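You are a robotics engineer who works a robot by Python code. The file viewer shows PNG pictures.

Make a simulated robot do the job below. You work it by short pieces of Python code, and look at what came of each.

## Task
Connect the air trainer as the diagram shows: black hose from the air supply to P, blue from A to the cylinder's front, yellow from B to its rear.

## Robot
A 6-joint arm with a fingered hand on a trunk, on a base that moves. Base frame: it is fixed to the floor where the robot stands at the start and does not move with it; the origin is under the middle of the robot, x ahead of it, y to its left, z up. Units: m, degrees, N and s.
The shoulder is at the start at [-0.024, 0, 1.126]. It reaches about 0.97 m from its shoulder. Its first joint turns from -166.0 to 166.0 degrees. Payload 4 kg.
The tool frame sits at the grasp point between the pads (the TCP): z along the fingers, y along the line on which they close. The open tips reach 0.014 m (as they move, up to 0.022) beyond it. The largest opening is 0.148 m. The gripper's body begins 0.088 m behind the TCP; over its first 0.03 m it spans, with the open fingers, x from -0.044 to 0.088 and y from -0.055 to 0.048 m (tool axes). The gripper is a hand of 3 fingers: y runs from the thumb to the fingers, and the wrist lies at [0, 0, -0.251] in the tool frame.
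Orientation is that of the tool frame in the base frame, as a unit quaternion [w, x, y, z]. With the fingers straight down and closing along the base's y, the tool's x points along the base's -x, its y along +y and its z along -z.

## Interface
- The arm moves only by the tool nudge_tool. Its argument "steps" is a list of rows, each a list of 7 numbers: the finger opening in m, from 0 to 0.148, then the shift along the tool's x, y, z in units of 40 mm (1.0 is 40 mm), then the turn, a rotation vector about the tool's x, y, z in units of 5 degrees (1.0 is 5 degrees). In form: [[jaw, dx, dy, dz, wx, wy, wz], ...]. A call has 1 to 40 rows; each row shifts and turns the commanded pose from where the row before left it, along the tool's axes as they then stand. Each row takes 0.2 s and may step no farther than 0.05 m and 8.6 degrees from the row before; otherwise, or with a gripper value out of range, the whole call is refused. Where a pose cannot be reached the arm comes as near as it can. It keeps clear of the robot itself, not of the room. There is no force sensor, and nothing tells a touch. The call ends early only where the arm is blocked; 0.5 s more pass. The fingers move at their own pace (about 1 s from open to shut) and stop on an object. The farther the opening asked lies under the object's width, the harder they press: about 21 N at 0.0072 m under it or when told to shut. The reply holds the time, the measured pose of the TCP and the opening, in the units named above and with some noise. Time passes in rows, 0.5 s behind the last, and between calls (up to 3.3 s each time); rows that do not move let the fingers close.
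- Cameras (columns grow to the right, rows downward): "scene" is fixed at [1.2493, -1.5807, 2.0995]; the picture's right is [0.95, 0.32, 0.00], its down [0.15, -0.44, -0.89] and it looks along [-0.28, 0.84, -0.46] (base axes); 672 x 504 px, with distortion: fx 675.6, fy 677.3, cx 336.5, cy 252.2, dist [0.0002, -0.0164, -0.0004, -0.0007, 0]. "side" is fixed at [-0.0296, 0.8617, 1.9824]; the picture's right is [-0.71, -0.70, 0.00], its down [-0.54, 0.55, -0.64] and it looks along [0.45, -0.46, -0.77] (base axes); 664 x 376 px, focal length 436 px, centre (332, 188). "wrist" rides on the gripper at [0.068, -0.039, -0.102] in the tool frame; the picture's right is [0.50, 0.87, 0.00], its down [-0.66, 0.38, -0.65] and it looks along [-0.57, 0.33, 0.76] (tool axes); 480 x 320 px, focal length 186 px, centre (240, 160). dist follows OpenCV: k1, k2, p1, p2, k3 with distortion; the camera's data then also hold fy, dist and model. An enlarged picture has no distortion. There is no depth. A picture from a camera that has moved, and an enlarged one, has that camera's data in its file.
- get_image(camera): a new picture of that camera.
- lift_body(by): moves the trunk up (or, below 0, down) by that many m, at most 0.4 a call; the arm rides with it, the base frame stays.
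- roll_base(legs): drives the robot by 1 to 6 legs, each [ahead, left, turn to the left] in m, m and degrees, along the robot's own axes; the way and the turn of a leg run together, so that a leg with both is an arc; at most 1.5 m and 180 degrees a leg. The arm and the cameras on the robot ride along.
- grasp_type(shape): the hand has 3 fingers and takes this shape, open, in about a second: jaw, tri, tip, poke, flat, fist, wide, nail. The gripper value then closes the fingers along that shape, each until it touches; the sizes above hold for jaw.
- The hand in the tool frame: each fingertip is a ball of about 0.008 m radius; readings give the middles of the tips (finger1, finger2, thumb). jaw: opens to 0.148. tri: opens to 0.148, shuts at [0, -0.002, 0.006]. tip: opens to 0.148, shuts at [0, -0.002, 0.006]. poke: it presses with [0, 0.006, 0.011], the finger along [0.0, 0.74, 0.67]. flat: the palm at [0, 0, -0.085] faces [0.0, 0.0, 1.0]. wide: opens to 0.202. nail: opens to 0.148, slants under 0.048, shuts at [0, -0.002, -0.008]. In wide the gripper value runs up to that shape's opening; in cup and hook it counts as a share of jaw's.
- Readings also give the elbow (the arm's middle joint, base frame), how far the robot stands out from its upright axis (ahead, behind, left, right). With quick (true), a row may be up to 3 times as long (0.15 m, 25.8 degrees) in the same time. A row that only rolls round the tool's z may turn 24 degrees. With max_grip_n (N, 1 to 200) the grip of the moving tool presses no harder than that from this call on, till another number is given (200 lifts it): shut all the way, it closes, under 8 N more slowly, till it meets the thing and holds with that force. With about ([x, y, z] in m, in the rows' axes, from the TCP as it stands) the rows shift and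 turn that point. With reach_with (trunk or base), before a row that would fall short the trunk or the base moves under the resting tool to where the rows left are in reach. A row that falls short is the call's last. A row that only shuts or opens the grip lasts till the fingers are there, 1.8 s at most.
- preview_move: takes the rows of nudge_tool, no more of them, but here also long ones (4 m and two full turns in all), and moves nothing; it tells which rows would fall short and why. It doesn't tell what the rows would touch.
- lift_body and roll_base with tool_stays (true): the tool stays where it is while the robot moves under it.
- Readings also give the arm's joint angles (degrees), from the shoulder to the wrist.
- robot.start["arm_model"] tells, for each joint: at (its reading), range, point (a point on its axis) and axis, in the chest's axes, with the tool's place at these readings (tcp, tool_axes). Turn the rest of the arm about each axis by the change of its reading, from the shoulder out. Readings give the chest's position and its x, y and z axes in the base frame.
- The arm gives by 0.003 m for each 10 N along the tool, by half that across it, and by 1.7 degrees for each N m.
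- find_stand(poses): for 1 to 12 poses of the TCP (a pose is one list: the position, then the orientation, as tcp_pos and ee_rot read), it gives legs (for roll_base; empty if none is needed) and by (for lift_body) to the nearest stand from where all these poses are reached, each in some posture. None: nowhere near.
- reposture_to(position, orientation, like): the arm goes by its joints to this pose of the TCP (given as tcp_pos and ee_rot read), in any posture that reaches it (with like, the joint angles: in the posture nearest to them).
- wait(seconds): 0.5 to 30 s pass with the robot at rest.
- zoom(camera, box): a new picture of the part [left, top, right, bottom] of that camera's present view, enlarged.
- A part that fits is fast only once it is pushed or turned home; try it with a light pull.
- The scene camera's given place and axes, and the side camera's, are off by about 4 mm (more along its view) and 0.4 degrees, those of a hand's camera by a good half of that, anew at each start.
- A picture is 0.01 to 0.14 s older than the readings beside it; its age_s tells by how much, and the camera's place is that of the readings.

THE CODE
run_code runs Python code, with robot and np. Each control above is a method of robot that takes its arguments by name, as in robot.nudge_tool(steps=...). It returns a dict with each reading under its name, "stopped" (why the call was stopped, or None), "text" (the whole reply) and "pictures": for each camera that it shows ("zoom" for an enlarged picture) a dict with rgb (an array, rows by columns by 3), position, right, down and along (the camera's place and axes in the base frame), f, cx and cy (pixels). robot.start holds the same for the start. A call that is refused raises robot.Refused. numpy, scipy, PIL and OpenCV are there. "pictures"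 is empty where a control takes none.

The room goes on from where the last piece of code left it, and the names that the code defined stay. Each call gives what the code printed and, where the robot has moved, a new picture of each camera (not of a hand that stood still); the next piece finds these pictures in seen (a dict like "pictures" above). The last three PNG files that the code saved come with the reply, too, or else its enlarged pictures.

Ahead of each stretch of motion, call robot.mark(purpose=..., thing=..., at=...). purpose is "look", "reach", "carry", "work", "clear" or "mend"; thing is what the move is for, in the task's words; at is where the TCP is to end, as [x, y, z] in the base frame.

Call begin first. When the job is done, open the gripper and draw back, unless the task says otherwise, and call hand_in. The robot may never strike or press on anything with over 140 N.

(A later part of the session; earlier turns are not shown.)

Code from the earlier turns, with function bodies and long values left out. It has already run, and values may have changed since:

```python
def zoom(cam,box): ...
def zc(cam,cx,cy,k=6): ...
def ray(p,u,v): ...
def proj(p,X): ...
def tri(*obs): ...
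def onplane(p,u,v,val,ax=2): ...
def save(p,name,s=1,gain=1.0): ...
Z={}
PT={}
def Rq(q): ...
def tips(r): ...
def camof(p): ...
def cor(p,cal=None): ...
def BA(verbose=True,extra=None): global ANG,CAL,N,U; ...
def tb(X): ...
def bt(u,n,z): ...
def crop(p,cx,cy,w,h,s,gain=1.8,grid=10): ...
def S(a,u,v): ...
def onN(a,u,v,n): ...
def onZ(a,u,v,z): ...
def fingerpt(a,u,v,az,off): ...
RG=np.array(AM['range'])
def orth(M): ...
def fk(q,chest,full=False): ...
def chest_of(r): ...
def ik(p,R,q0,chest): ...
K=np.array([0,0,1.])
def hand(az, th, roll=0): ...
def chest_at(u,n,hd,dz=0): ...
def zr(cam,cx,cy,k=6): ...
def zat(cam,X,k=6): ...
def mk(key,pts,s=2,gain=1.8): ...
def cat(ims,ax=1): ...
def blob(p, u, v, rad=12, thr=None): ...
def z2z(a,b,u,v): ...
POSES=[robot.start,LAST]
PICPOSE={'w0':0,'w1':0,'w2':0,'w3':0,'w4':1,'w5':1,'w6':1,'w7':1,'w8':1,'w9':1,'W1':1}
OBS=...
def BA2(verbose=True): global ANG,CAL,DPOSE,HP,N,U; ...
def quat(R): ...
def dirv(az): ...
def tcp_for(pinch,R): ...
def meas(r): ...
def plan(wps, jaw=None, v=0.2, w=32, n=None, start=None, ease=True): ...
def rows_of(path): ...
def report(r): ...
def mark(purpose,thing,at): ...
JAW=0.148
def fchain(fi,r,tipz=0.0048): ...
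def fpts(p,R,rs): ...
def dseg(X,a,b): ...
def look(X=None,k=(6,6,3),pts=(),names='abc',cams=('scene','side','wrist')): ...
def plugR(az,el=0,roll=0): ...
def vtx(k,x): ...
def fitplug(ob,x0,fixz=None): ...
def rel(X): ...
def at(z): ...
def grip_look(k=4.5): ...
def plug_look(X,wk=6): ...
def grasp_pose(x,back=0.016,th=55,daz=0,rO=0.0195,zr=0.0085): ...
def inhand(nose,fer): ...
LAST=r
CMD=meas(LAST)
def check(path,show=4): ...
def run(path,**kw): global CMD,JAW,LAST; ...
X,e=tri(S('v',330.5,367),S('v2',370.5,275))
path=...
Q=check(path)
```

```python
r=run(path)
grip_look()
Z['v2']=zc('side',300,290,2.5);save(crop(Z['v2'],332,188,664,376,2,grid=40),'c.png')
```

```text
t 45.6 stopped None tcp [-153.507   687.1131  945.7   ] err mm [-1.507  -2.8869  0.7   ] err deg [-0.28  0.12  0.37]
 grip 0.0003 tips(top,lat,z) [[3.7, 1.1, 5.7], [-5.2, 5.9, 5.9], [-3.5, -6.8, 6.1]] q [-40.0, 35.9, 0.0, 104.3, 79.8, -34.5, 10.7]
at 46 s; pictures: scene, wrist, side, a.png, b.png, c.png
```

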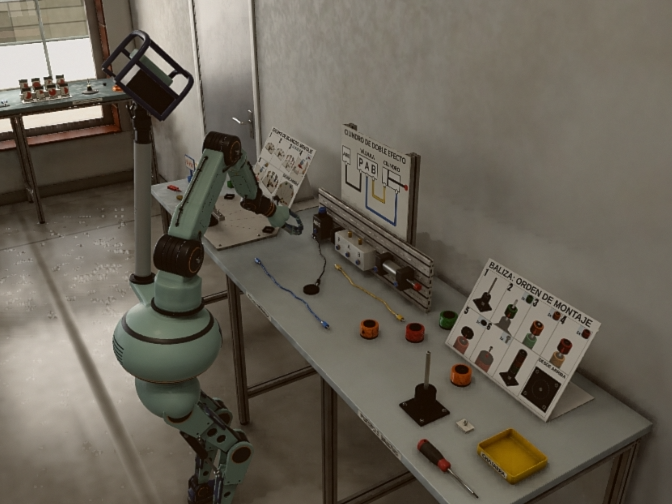

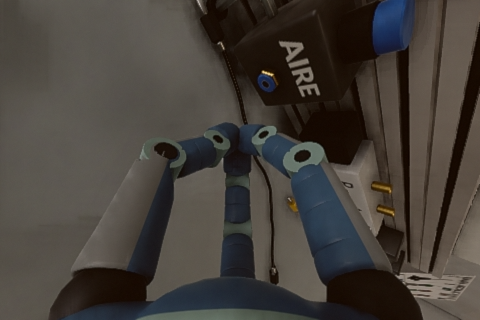

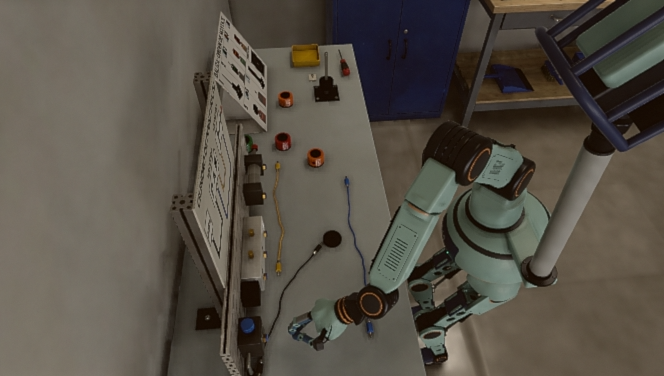

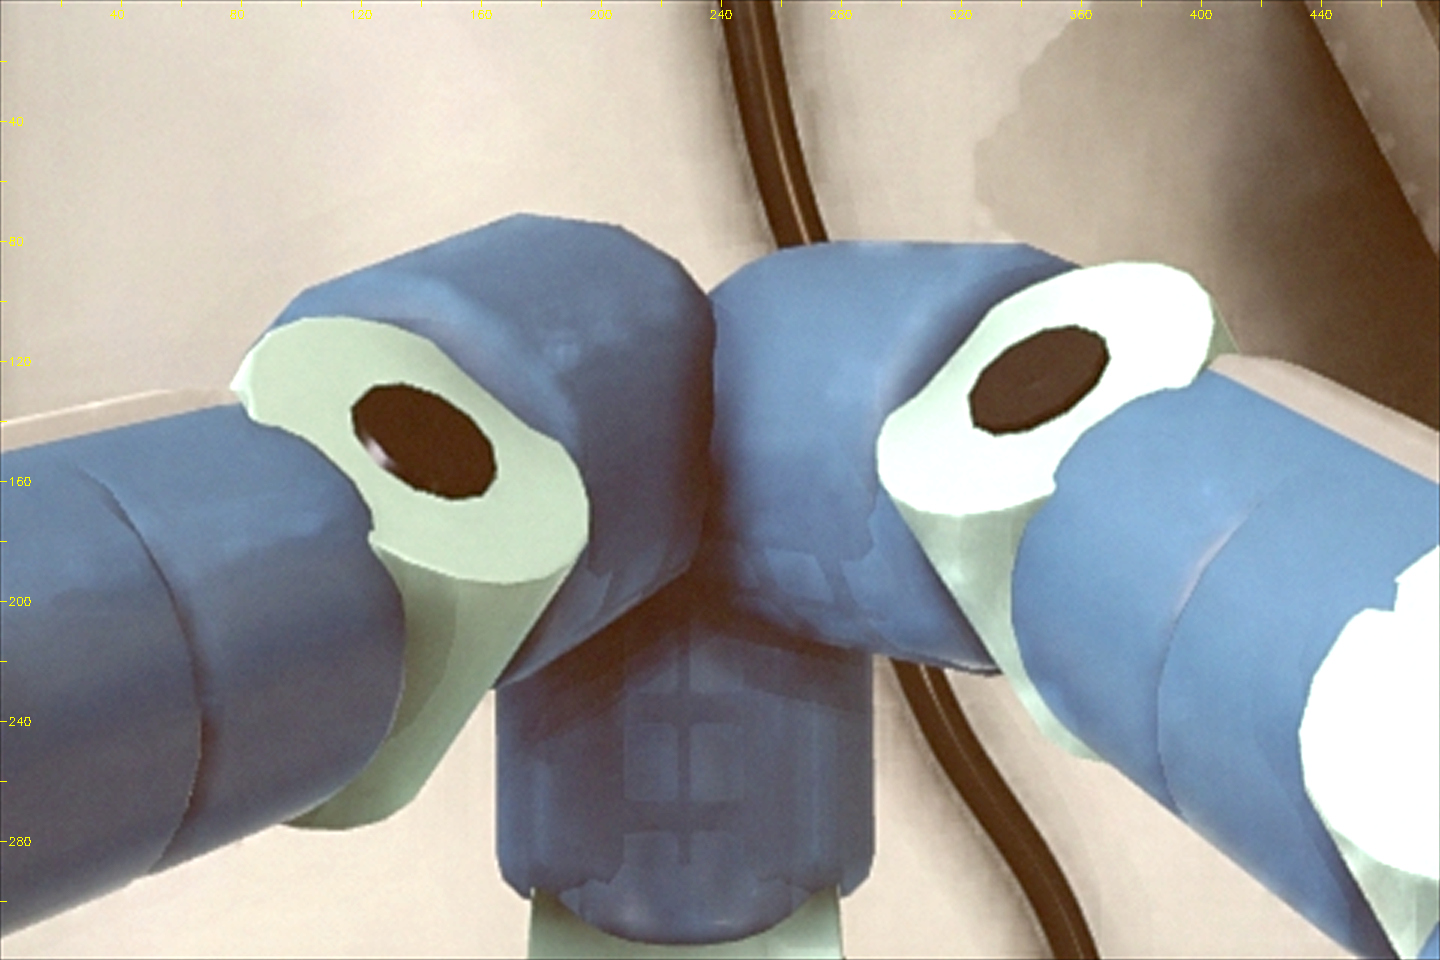

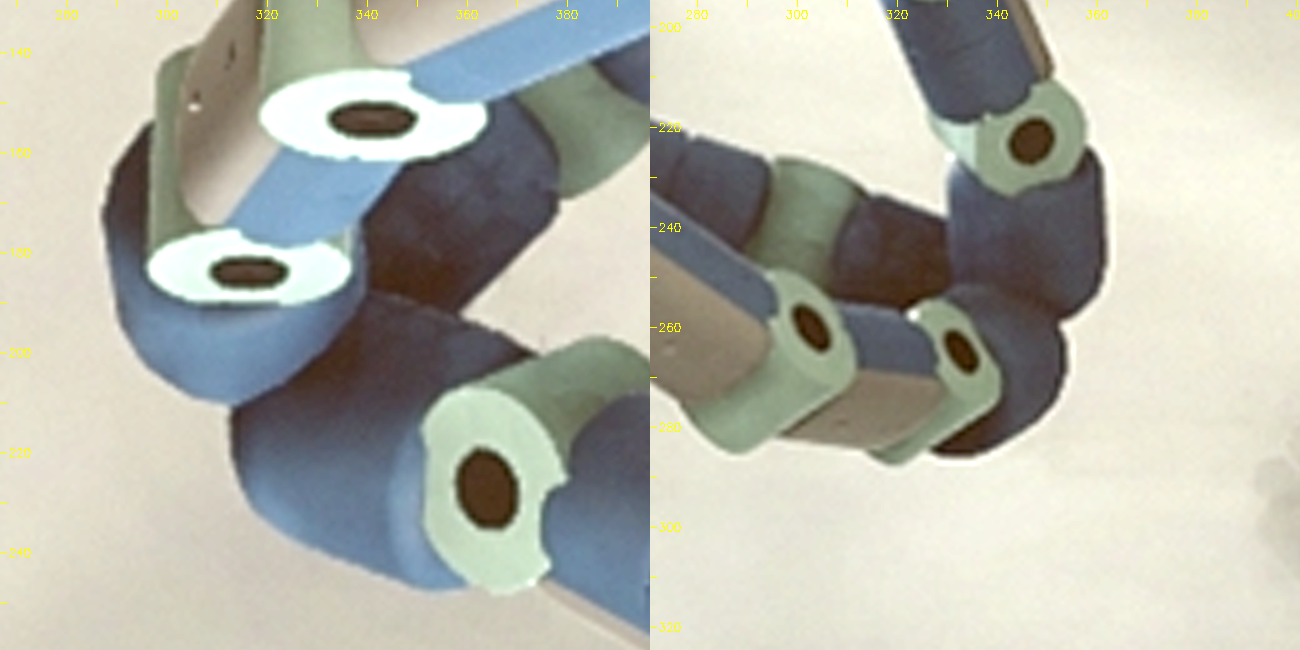

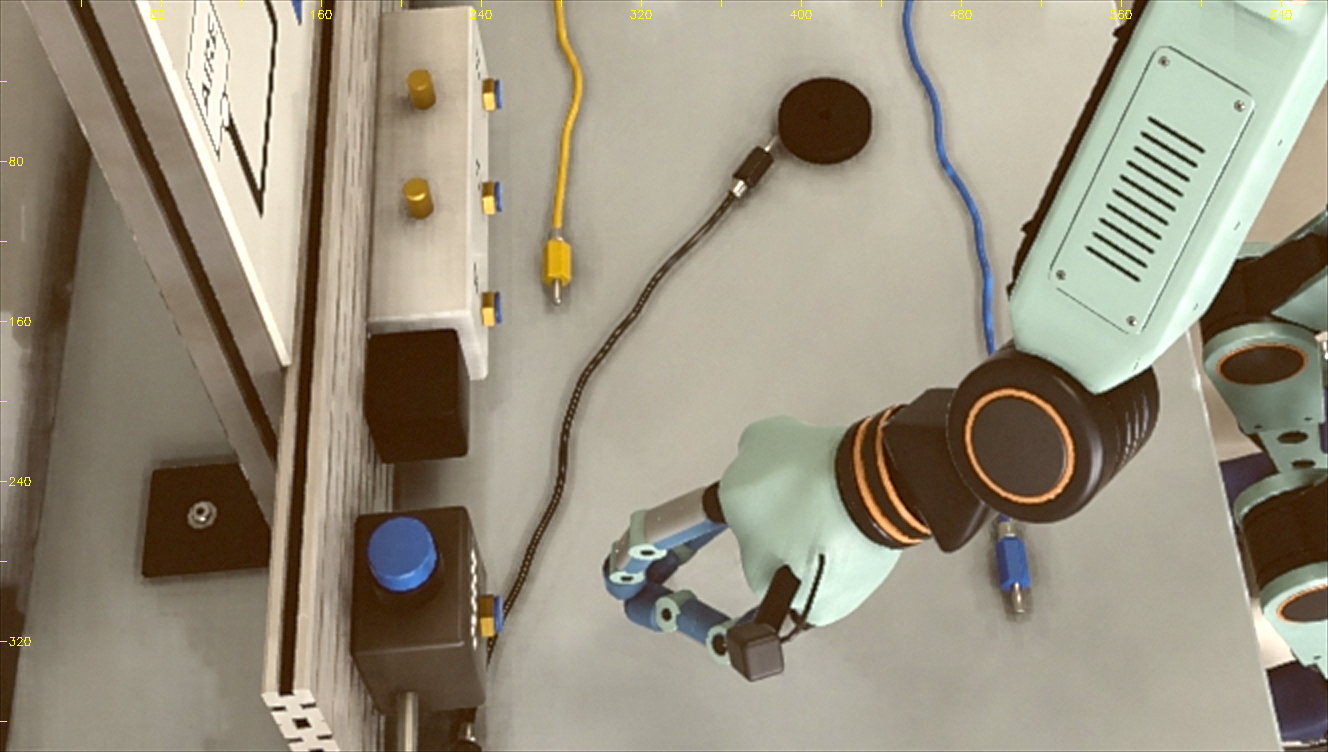

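```python
Z['m1']=zc('side',262,345,4);Z['m2']=zc('scene',310,235,5);Z['m3']=zc('wrist',225,50,3)
save(crop(Z['m1'],332,188,664,376,2,gain=2.3,grid=20),'a.png');save(crop(Z['m2'],336,253,672,506,2,gain=2.3,grid=20),'b.png');save(crop(Z['m3'],240,160,480,320,3,gain=2.8,grid=20),'c.png')
```

```text
at 46 s; pictures: a.png, b.png, c.png
```

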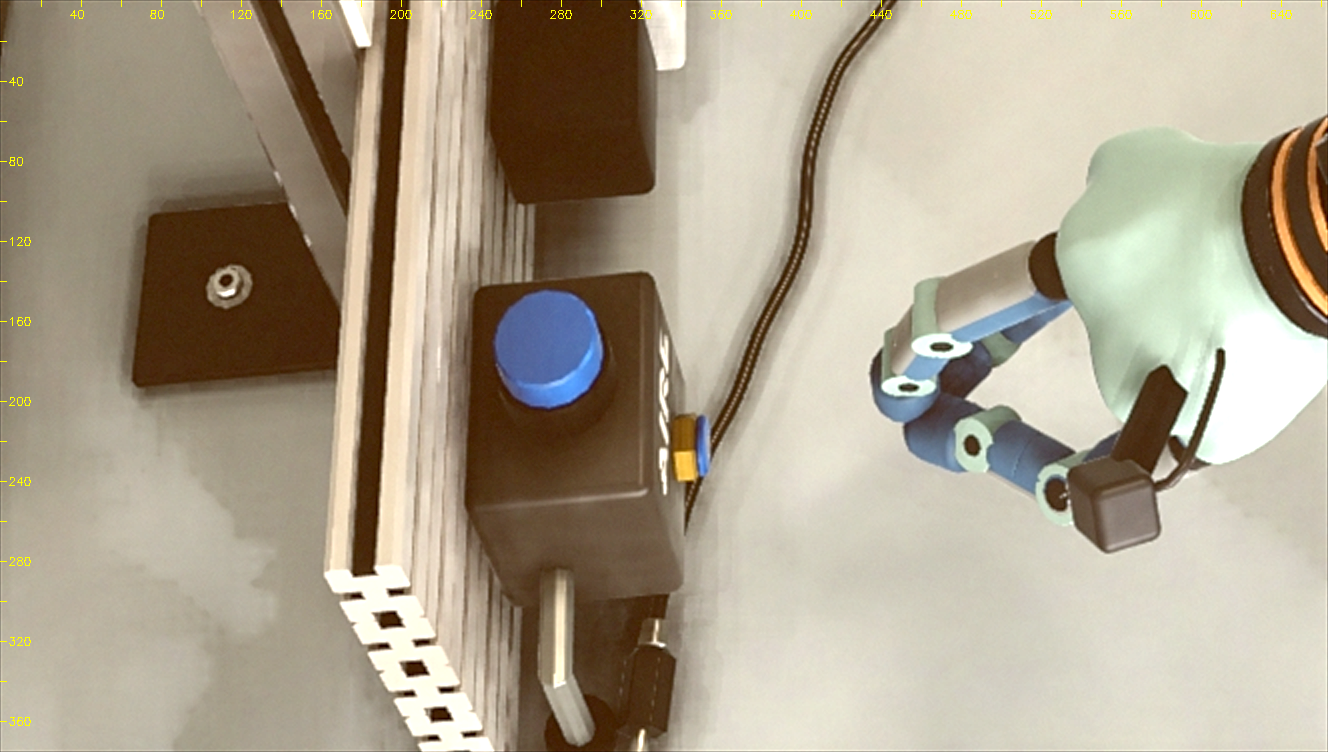

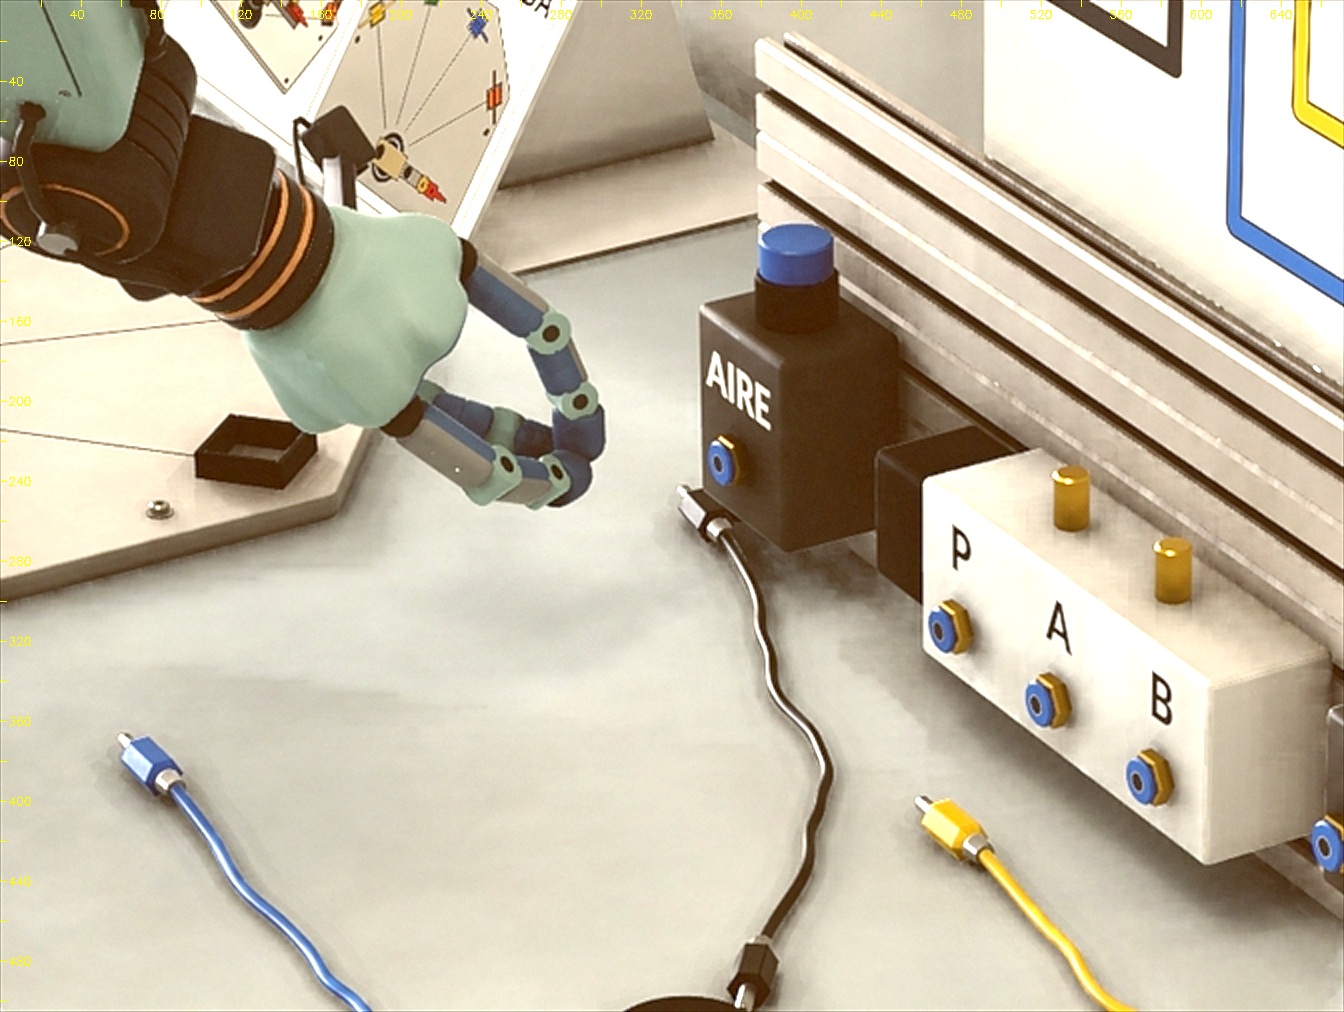

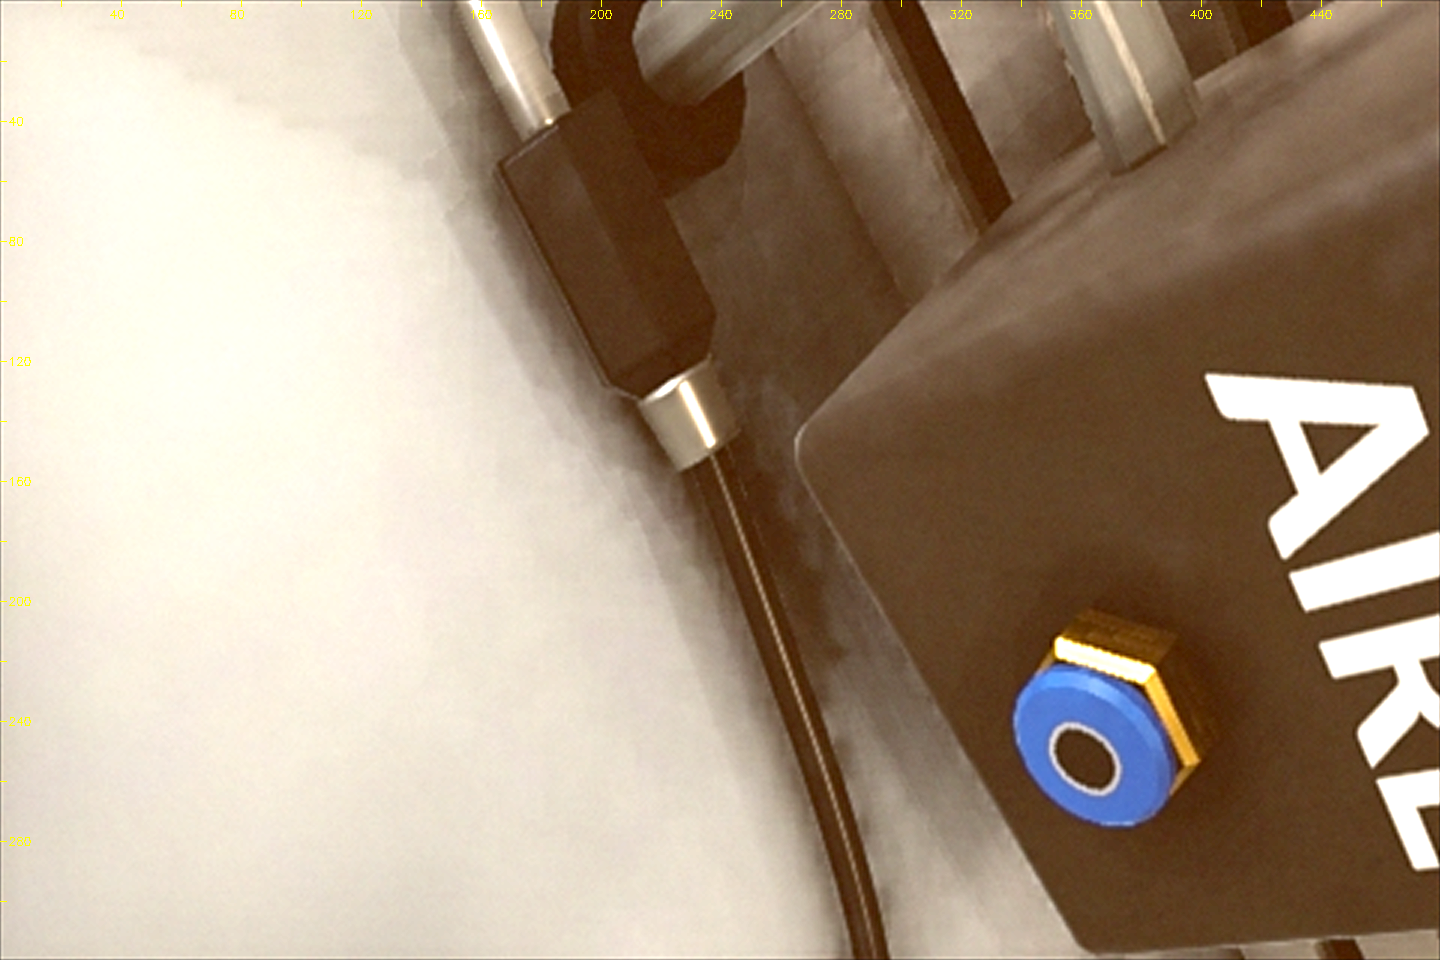

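```python
b=blob(Z['m3'],361,253,20);print(b,proj(cor(Z['m3']),PT['AIR']))
POSES.append(LAST);PICPOSE['m3']=len(POSES)-1;OBS.append(('AIR','m3',b[0],b[1],0.7))
print('k1',onZ('m3',186,45,0.865),onZ('m3',238,151,0.865))
X=bt(0.098,0.62,0.865)
Z['k_s']=zat('side',X);Z['k_c']=zat('scene',X)
save(cat([crop(Z['k_s'],332,188,110,120,6,gain=2.6),crop(Z['k_c'],336,253,110,120,6,gain=2.6)]),'a.png')
save(crop(Z['k_s'],332,188,664,376,2,gain=2.3,grid=20),'b.png')
```

```text
(np.float64(361.16773652556094), np.float64(252.5460039324543), np.float64(270.1875)) [358.0378 259.5646]
k1 [-0.2217  0.7897  0.865 ] [-0.189   0.7851  0.865 ]
at 46 s; pictures: a.png, b.png
```

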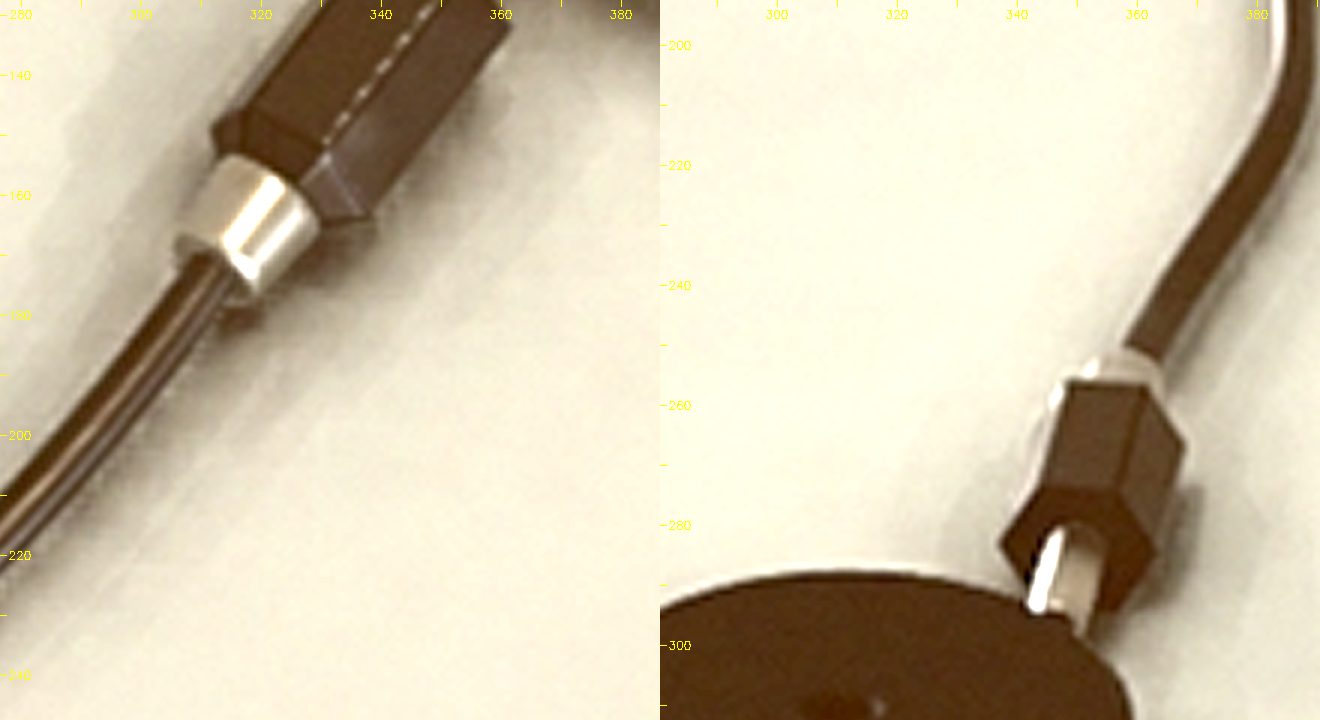

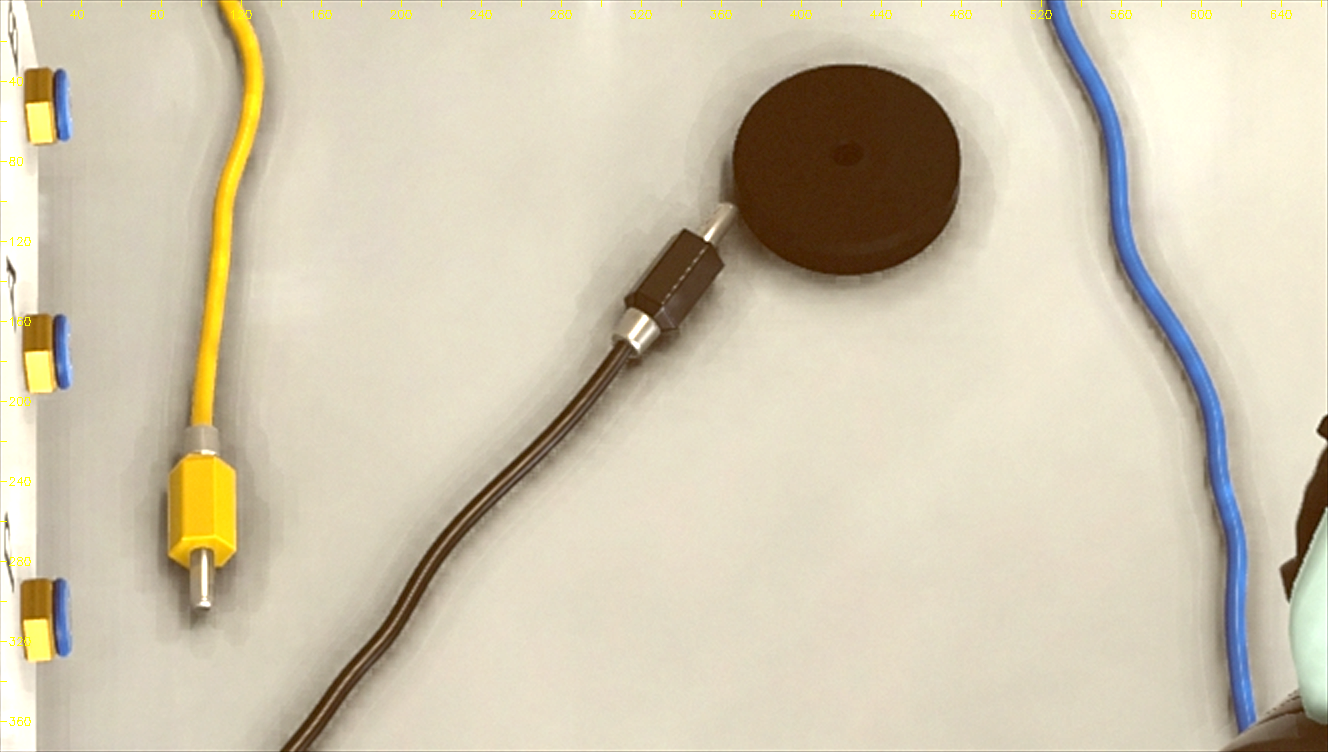

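```python
ob=[('k_s',vtx(0,-.022),311.7,149),('k_s',vtx(1,-.022),317,145.3),('k_s',vtx(2,-.022),331,151.3),('k_s',vtx(3,-.022),339,163.7),('k_s',vtx(3,0),361.7,132),
('k_c',vtx(0,0),363.5,284),('k_c',vtx(3,0),337,283),('k_c',vtx(1,0),356.5,274),('k_c',vtx(2,0),344,274),('k_c',vtx(0,-.022),368.3,267),('k_c',vtx(1,-.022),361.7,256.3),('k_c',vtx(2,-.022),349,255.7)]
xk2=fitplug(ob,[0.115,0.61,0.865,-35,0,0])
ch=chest_of(LAST)
for az,th in [(-36,55),(-25,55),(-25,40),(-15,45),(0,45)]:
    p,R=grasp_pose(np.r_[xk2[:3],az],th=th)
    q,e=ik(p,R,[-27,55,0,82,129,-78,29],ch);pp,RR,pts=fk(q,ch,True)
    print(az,th,q.round(0),round(e,4),'wrist',tb(pts[5]),'elbow',tb(pts[3]),'cam',tb(p+R@np.array([.08,-.046,-.10])))
```

```text
fit [  0.1345   0.6092   0.8646 -37.0057   0.3596  -0.9736] rms 0.49
-36 55 [-18.  64.   0.  59. 149. -99.  34.] 0.0 wrist [-0.0441  0.7389  1.0216] elbow [0.0487 0.464  1.2131] cam [0.1242 0.7153 0.9732]
-25 55 [-21.  60.   0.  69. 143. -91.  32.] 0.0 wrist [-0.0656  0.7025  1.0216] elbow [0.036  0.452  1.2403] cam [0.1041 0.7114 0.9732]
-25 40 [-18.  50.   0.  80. 148. -75.  30.] 0.0 wrist [-0.0229  0.6826  1.0693] elbow [0.0622 0.4352 1.2984] cam [0.1309 0.6989 0.9837]
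-15 45 [-21.  50.   0.  84. 141. -74.  29.] 0.0 wrist [-0.0497  0.6585  1.0548] elbow [0.046  0.43   1.2987] cam [0.1056 0.6996 0.9811]
0 45 [-23.  45.   0.  95. 131. -65.  28.] 0.0 wrist [-0.0562  0.6092  1.0548] elbow [0.0404 0.4124 1.3247] cam [0.0831 0.689  0.9811]
at 46 s; pictures: none, as the robot has not moved
```

```python
mark('mend','black hose',bt(0.115,0.62,0.92))
path=plan([(bt(-0.07,0.655,0.975),hand(50,50)),(bt(0.09,0.625,0.965),hand(-15,42))],jaw=0.06,v=0.2,w=40)
check(path);r=run(path)
r=robot.grasp_type(shape='nail');LAST=r;JAW=0.148;print(r['text'][:420])
path=plan([(bt(0.115,0.62,0.925),hand(-28,40))],jaw=0.024,v=0.05,w=14)
path+=[path[-1]]*2
check(path);r=run(path);print(r['fingertips'])
X=tips(LAST).mean(0)
Z['g_w']=zc('wrist',240,160,2);Z['g_s']=zat('side',X);Z['g_c']=zat('scene',X)
save(mk('g_w',tips(LAST),3,2.4),'a.png');save(mk('g_s',tips(LAST),2,2.2),'b.png');save(mk('g_c',tips(LAST),2,2.2),'c.png')
```

```text
15 rows; max joint step [3. 1. 0. 2. 7. 6. 1.] min|j6| 37.0 end [-23.  42.   0.  80. 145. -82.  23.]
t 48.9 stopped None tcp [ 90.1083 623.7418 965.9   ] err mm [ 0.1083 -1.2582  0.9   ] err deg [0.16 0.06 0.14]
 grip 0.0596 tips(top,lat,z) [[38.6, -0.3, 6.9], [-19.0, 33.3, 5.8], [-18.1, -32.9, 5.7]] q [-23.1, 41.7, 0.0, 81.3, 144.7, -81.3, 23.3]
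t: 49.8
tcp_pos: [0.4683, 0.4216, 0.966]
ee_rot: [0.239, 0.913, -0.198, 0.266]
grip_width: 0.1393
shape: nail
fingertips: [[0.0684, 0.0405, 0.0052], [-0.0699, 0.0396, 0.0053], [0.0, -0.0808, 0.0062]]
joint angles: [-23.2, 41.7, 0.0, 81.3, 144.6, -81.2, 23.3]
elbow: [0.2913, 0.2795, 1.3459]
trunk travel left (down, up): [-0.275, 0.041]
robot x, y, heading: [0.21, 0.0068, 49.7]
stands out: [0.587, 0.278, 0.339, 0.26]
c
9 rows; max joint step [1. 1. 0. 1. 1. 1. 1.] min|j6| 81.0 end [-18.  47.   0.  77. 151. -81.  29.]
t 52.2 stopped None tcp [114.2964 618.7836 925.9   ] err mm [-0.7036 -1.2164  0.9   ] err deg [-0.07 -0.17  0.46]
 grip 0.0279 tips(top,lat,z) [[20.5, -0.1, -8.0], [-10.3, 18.0, -8.2], [-12.4, -21.8, -7.8]] q [-18.1, 46.4, 0.0, 77.8, 150.5, -81.3, 28.9]
[[0.0178, 0.0102, -0.008], [-0.0179, 0.0105, -0.0082], [0.0002, -0.0251, -0.0078]]
at 52 s; pictures: scene, wrist, side, a.png, b.png, c.png
```

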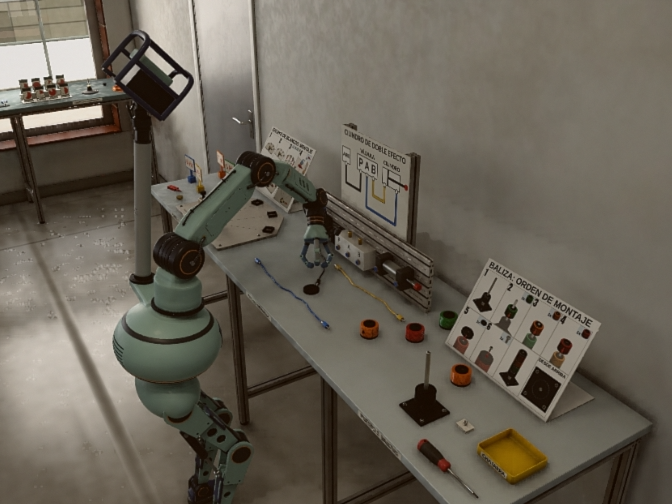

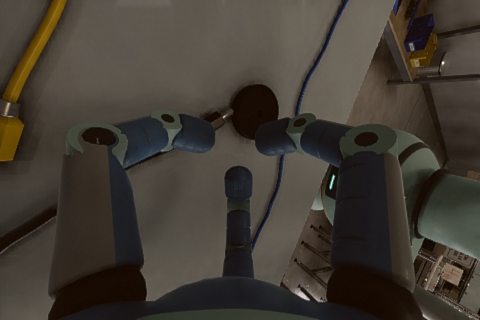

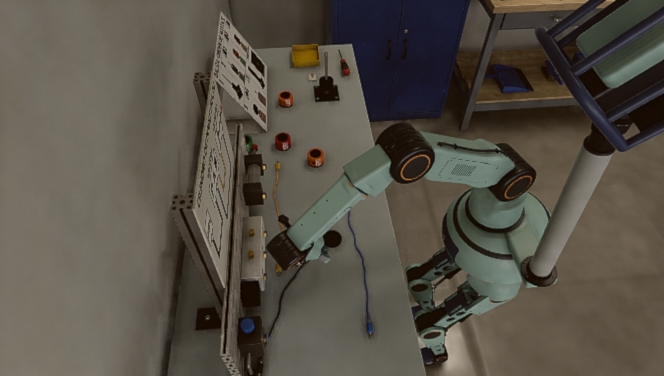

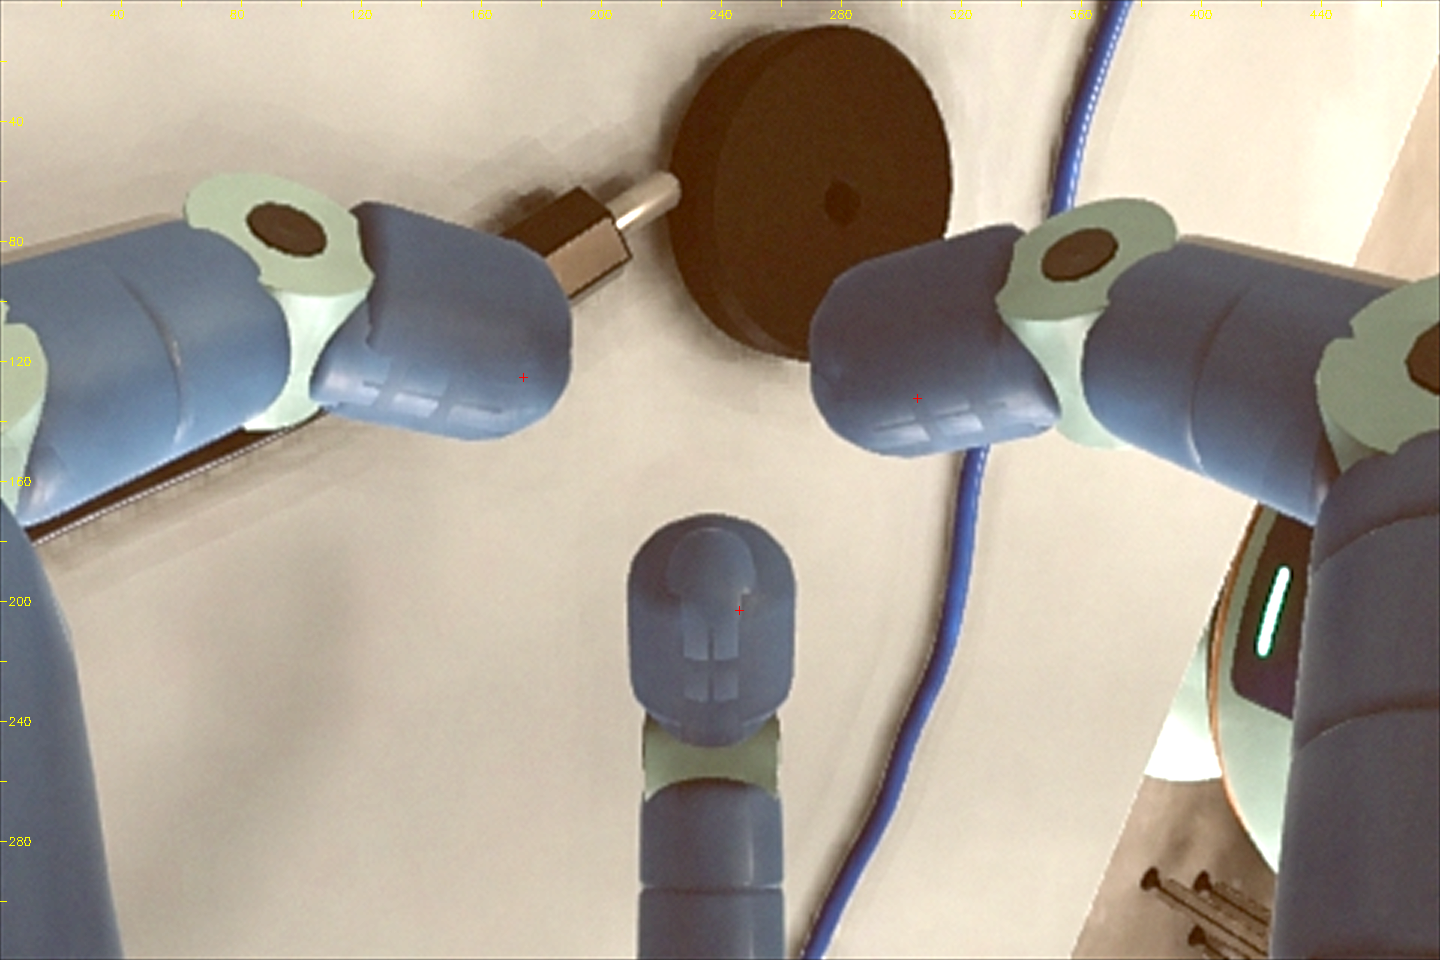

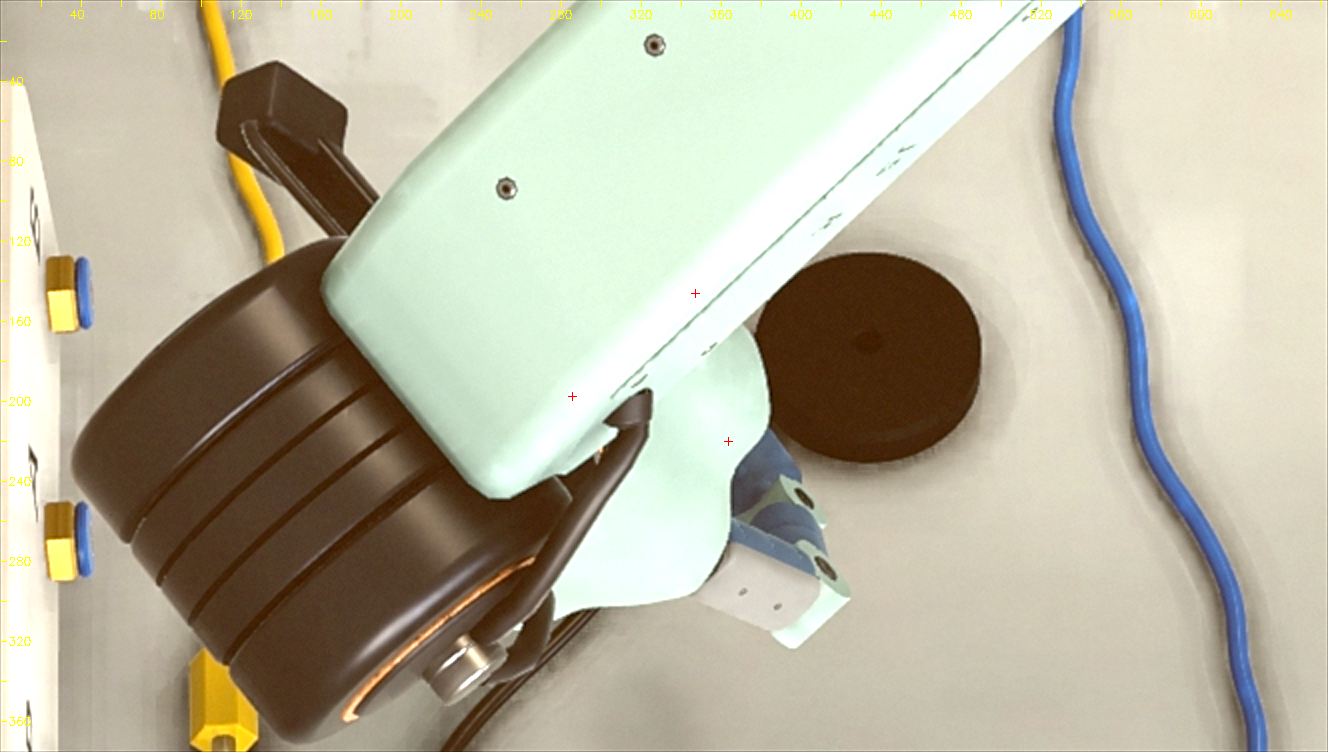

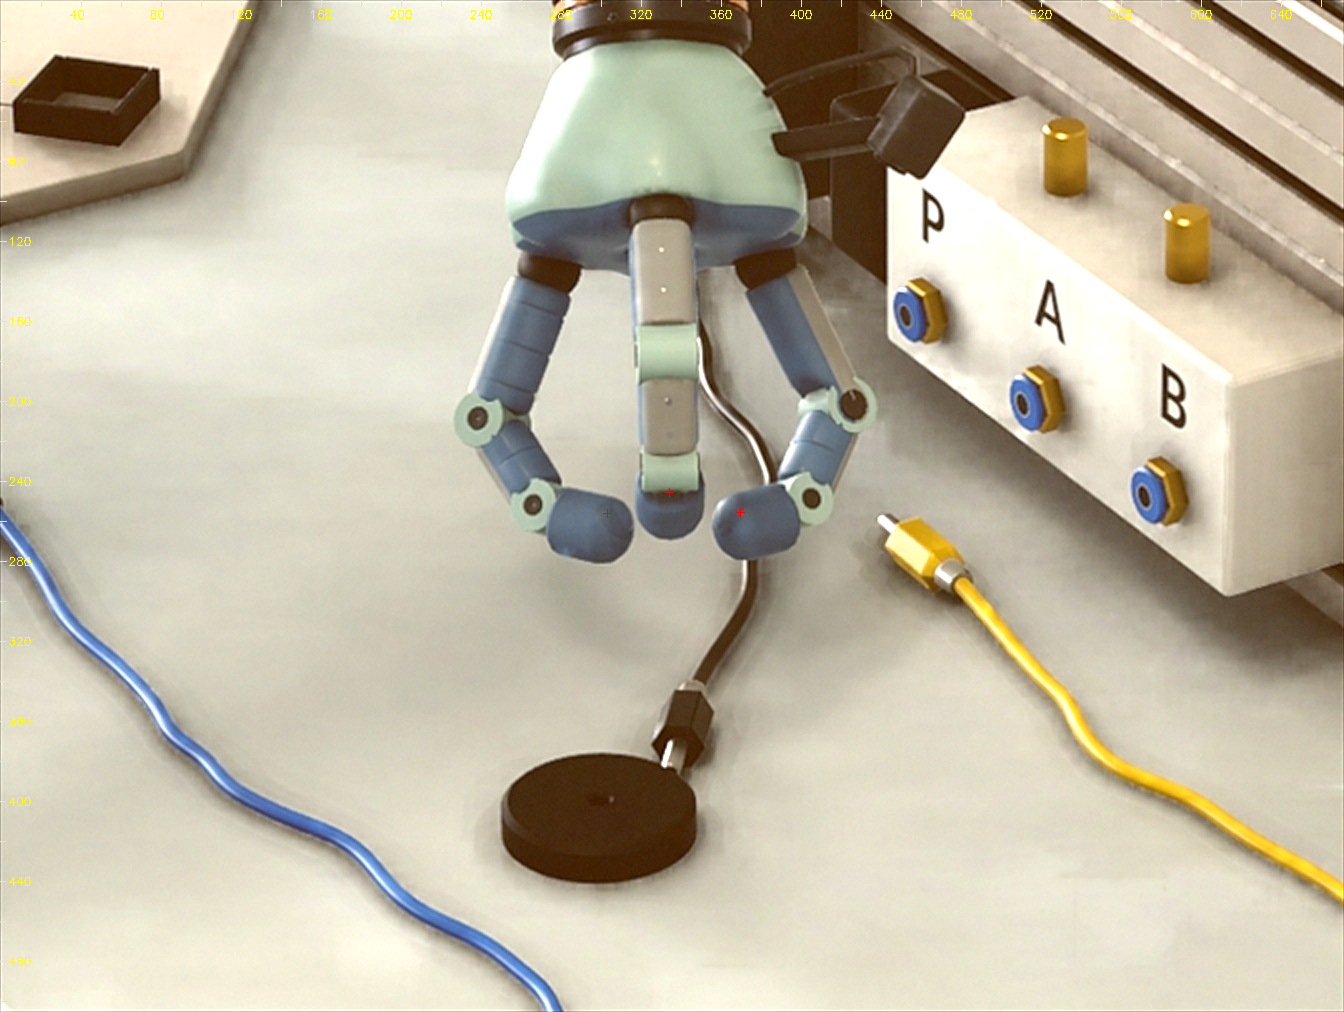

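```python
p,R=grasp_pose(xk2,back=0.016,daz=4,th=55)
mark('mend','black hose',p)
r=robot.grasp_type(shape='jaw');LAST=r;JAW=0.148
path=plan([(p+K*0.042,hand(xk2[3]+5,50)),(p+K*0.022,R)],jaw=0.024,v=0.04,w=14)
path=[(a,b,0.024) for a,b,j in path]
check(path);r=run(path)
plug_look(bt(0.125,0.616,0.865),4)
```

```text
9 rows; max joint step [0. 2. 0. 2. 1. 3. 1.] min|j6| 82.0 end [-19.  60.   0.  62. 147. -98.  32.]
t 55.5 stopped None tcp [121.1982 617.3779 900.1   ] err mm [-1.0667 -1.0582  0.1718] err deg [-0.25  0.35  0.37]
 grip 0.0299 tips(top,lat,z) [[18.9, -0.6, 4.5], [-9.1, 15.5, 4.7], [-12.9, -22.5, 6.3]] q [-18.7, 59.6, 0.0, 63.5, 147.0, -97.3, 32.0]
at 56 s; pictures: scene, wrist, side, a.png, b.png
```

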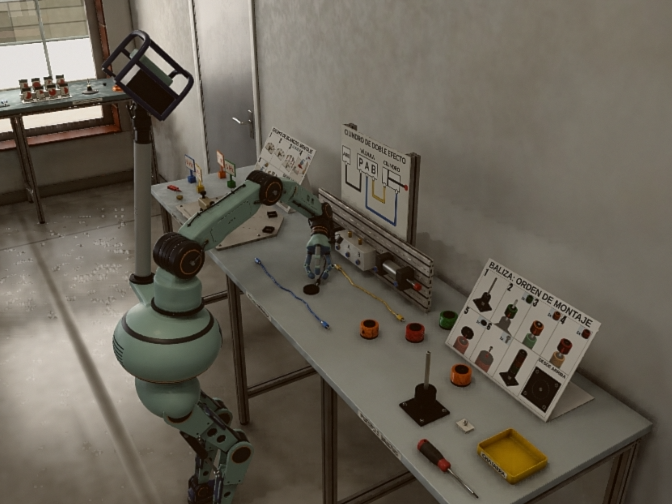

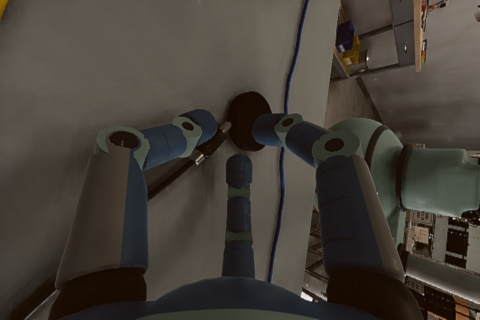

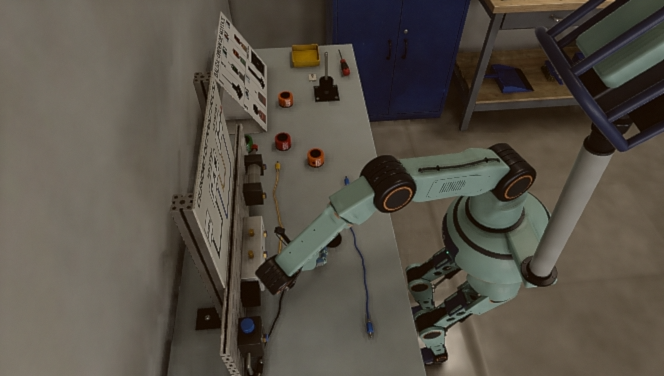

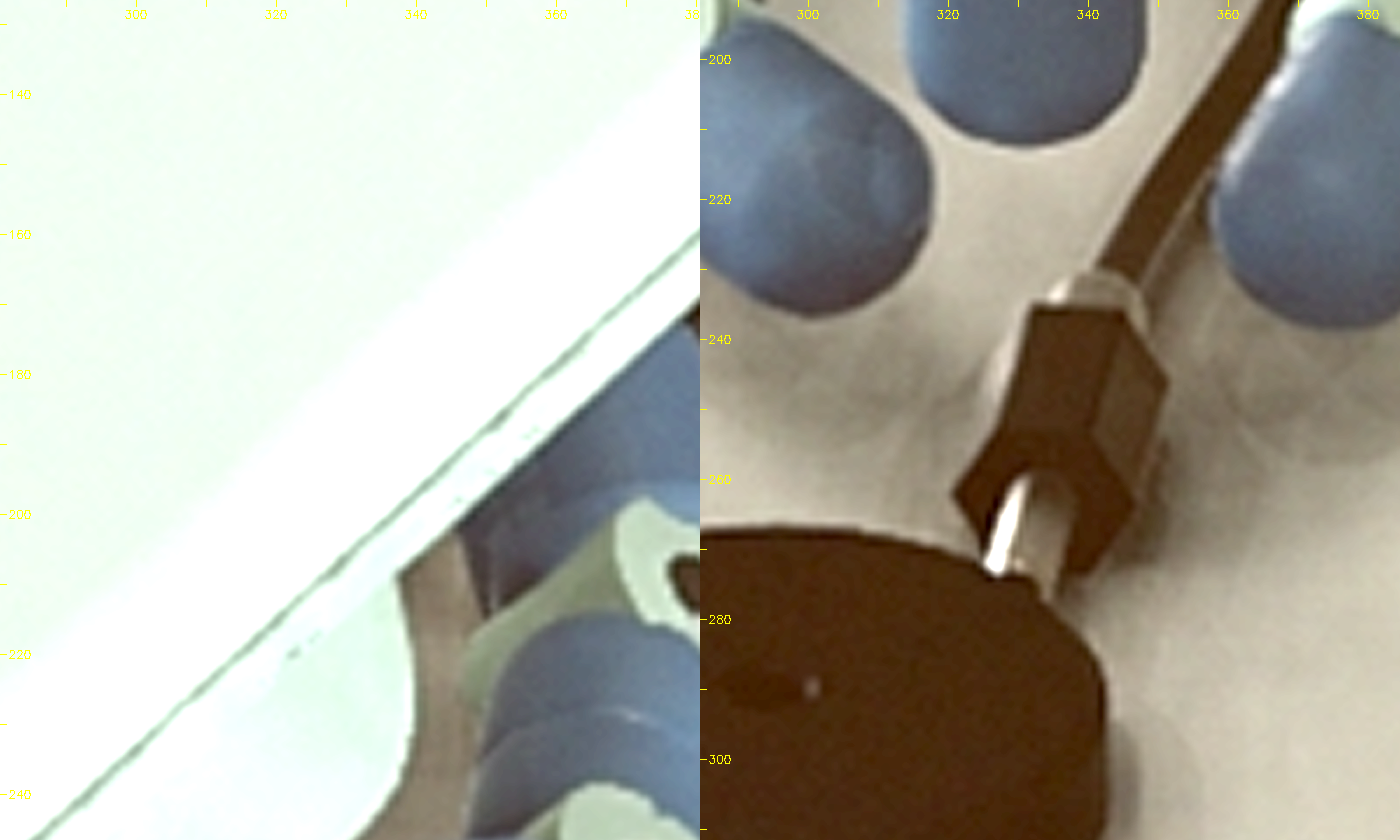

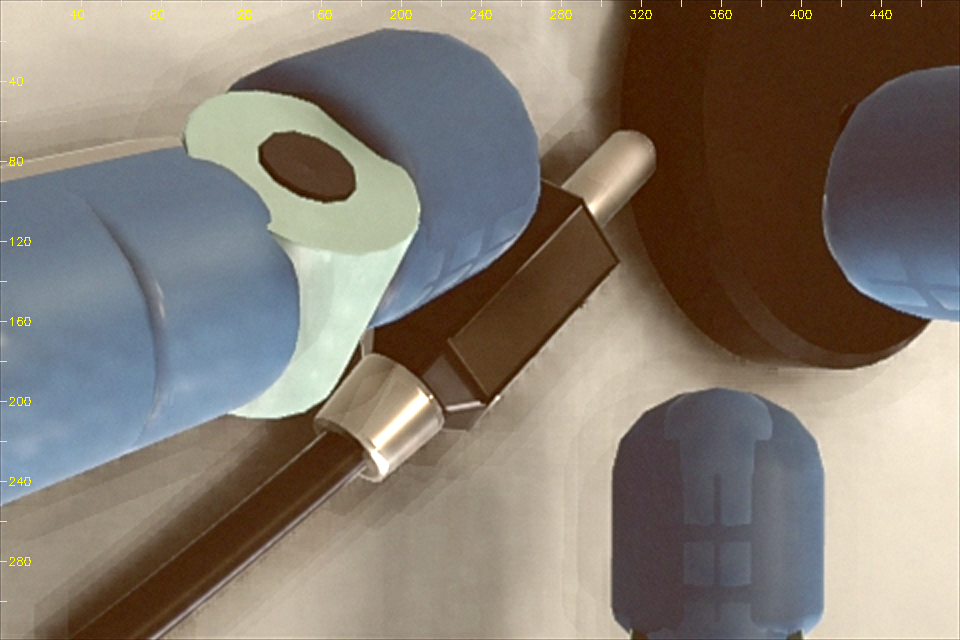

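```python
ob=[('k_w',vtx(1,0),290.5,98),('k_w',vtx(2,0),309,130),('k_w',vtx(1,-.022),224,170),('k_w',vtx(2,-.022),243,200),('k_w',np.array([.012,0,0]),313,78)]
x2=fitplug(ob,xk2,fixz=0.865)
x=(xk2+x2)/2
p,R=grasp_pose(x,back=0.016,daz=3,th=55)
p=p+(CMD[0]-meas(LAST)[0])*np.array([.5,.5,0])
path=[(p+K*z,R,0.024) for z in (0.019,0.013,0.007,0.003,0.001,0)]
check(path);r=run(path)
print([tb(x) for x in tips(r)])
grip_look()
```

```text
fit [  0.1369   0.6083   0.865  -37.6353   0.5041   4.6244] rms 0.9
6 rows; max joint step [1. 1. 0. 2. 1. 1. 0.] min|j6| 97.0 end [-18.  63.   0.  60. 148. -97.  33.]
t 57.2 stopped None tcp [123.337  615.9063 879.9   ] err mm [-0.7235 -2.682   1.9718] err deg [-0.03  0.16  0.44]
 grip 0.0251 tips(top,lat,z) [[19.9, 0.3, 6.0], [-10.2, 17.2, 5.4], [-9.1, -15.8, 4.7]] q [-18.2, 62.3, 0.0, 61.5, 147.7, -96.9, 33.0]
[array([0.1368, 0.6066, 0.8927]), array([0.1126, 0.6024, 0.8685]), array([0.131 , 0.6298, 0.8697])]
at 57 s; pictures: scene, wrist, side, a.png, b.png
```

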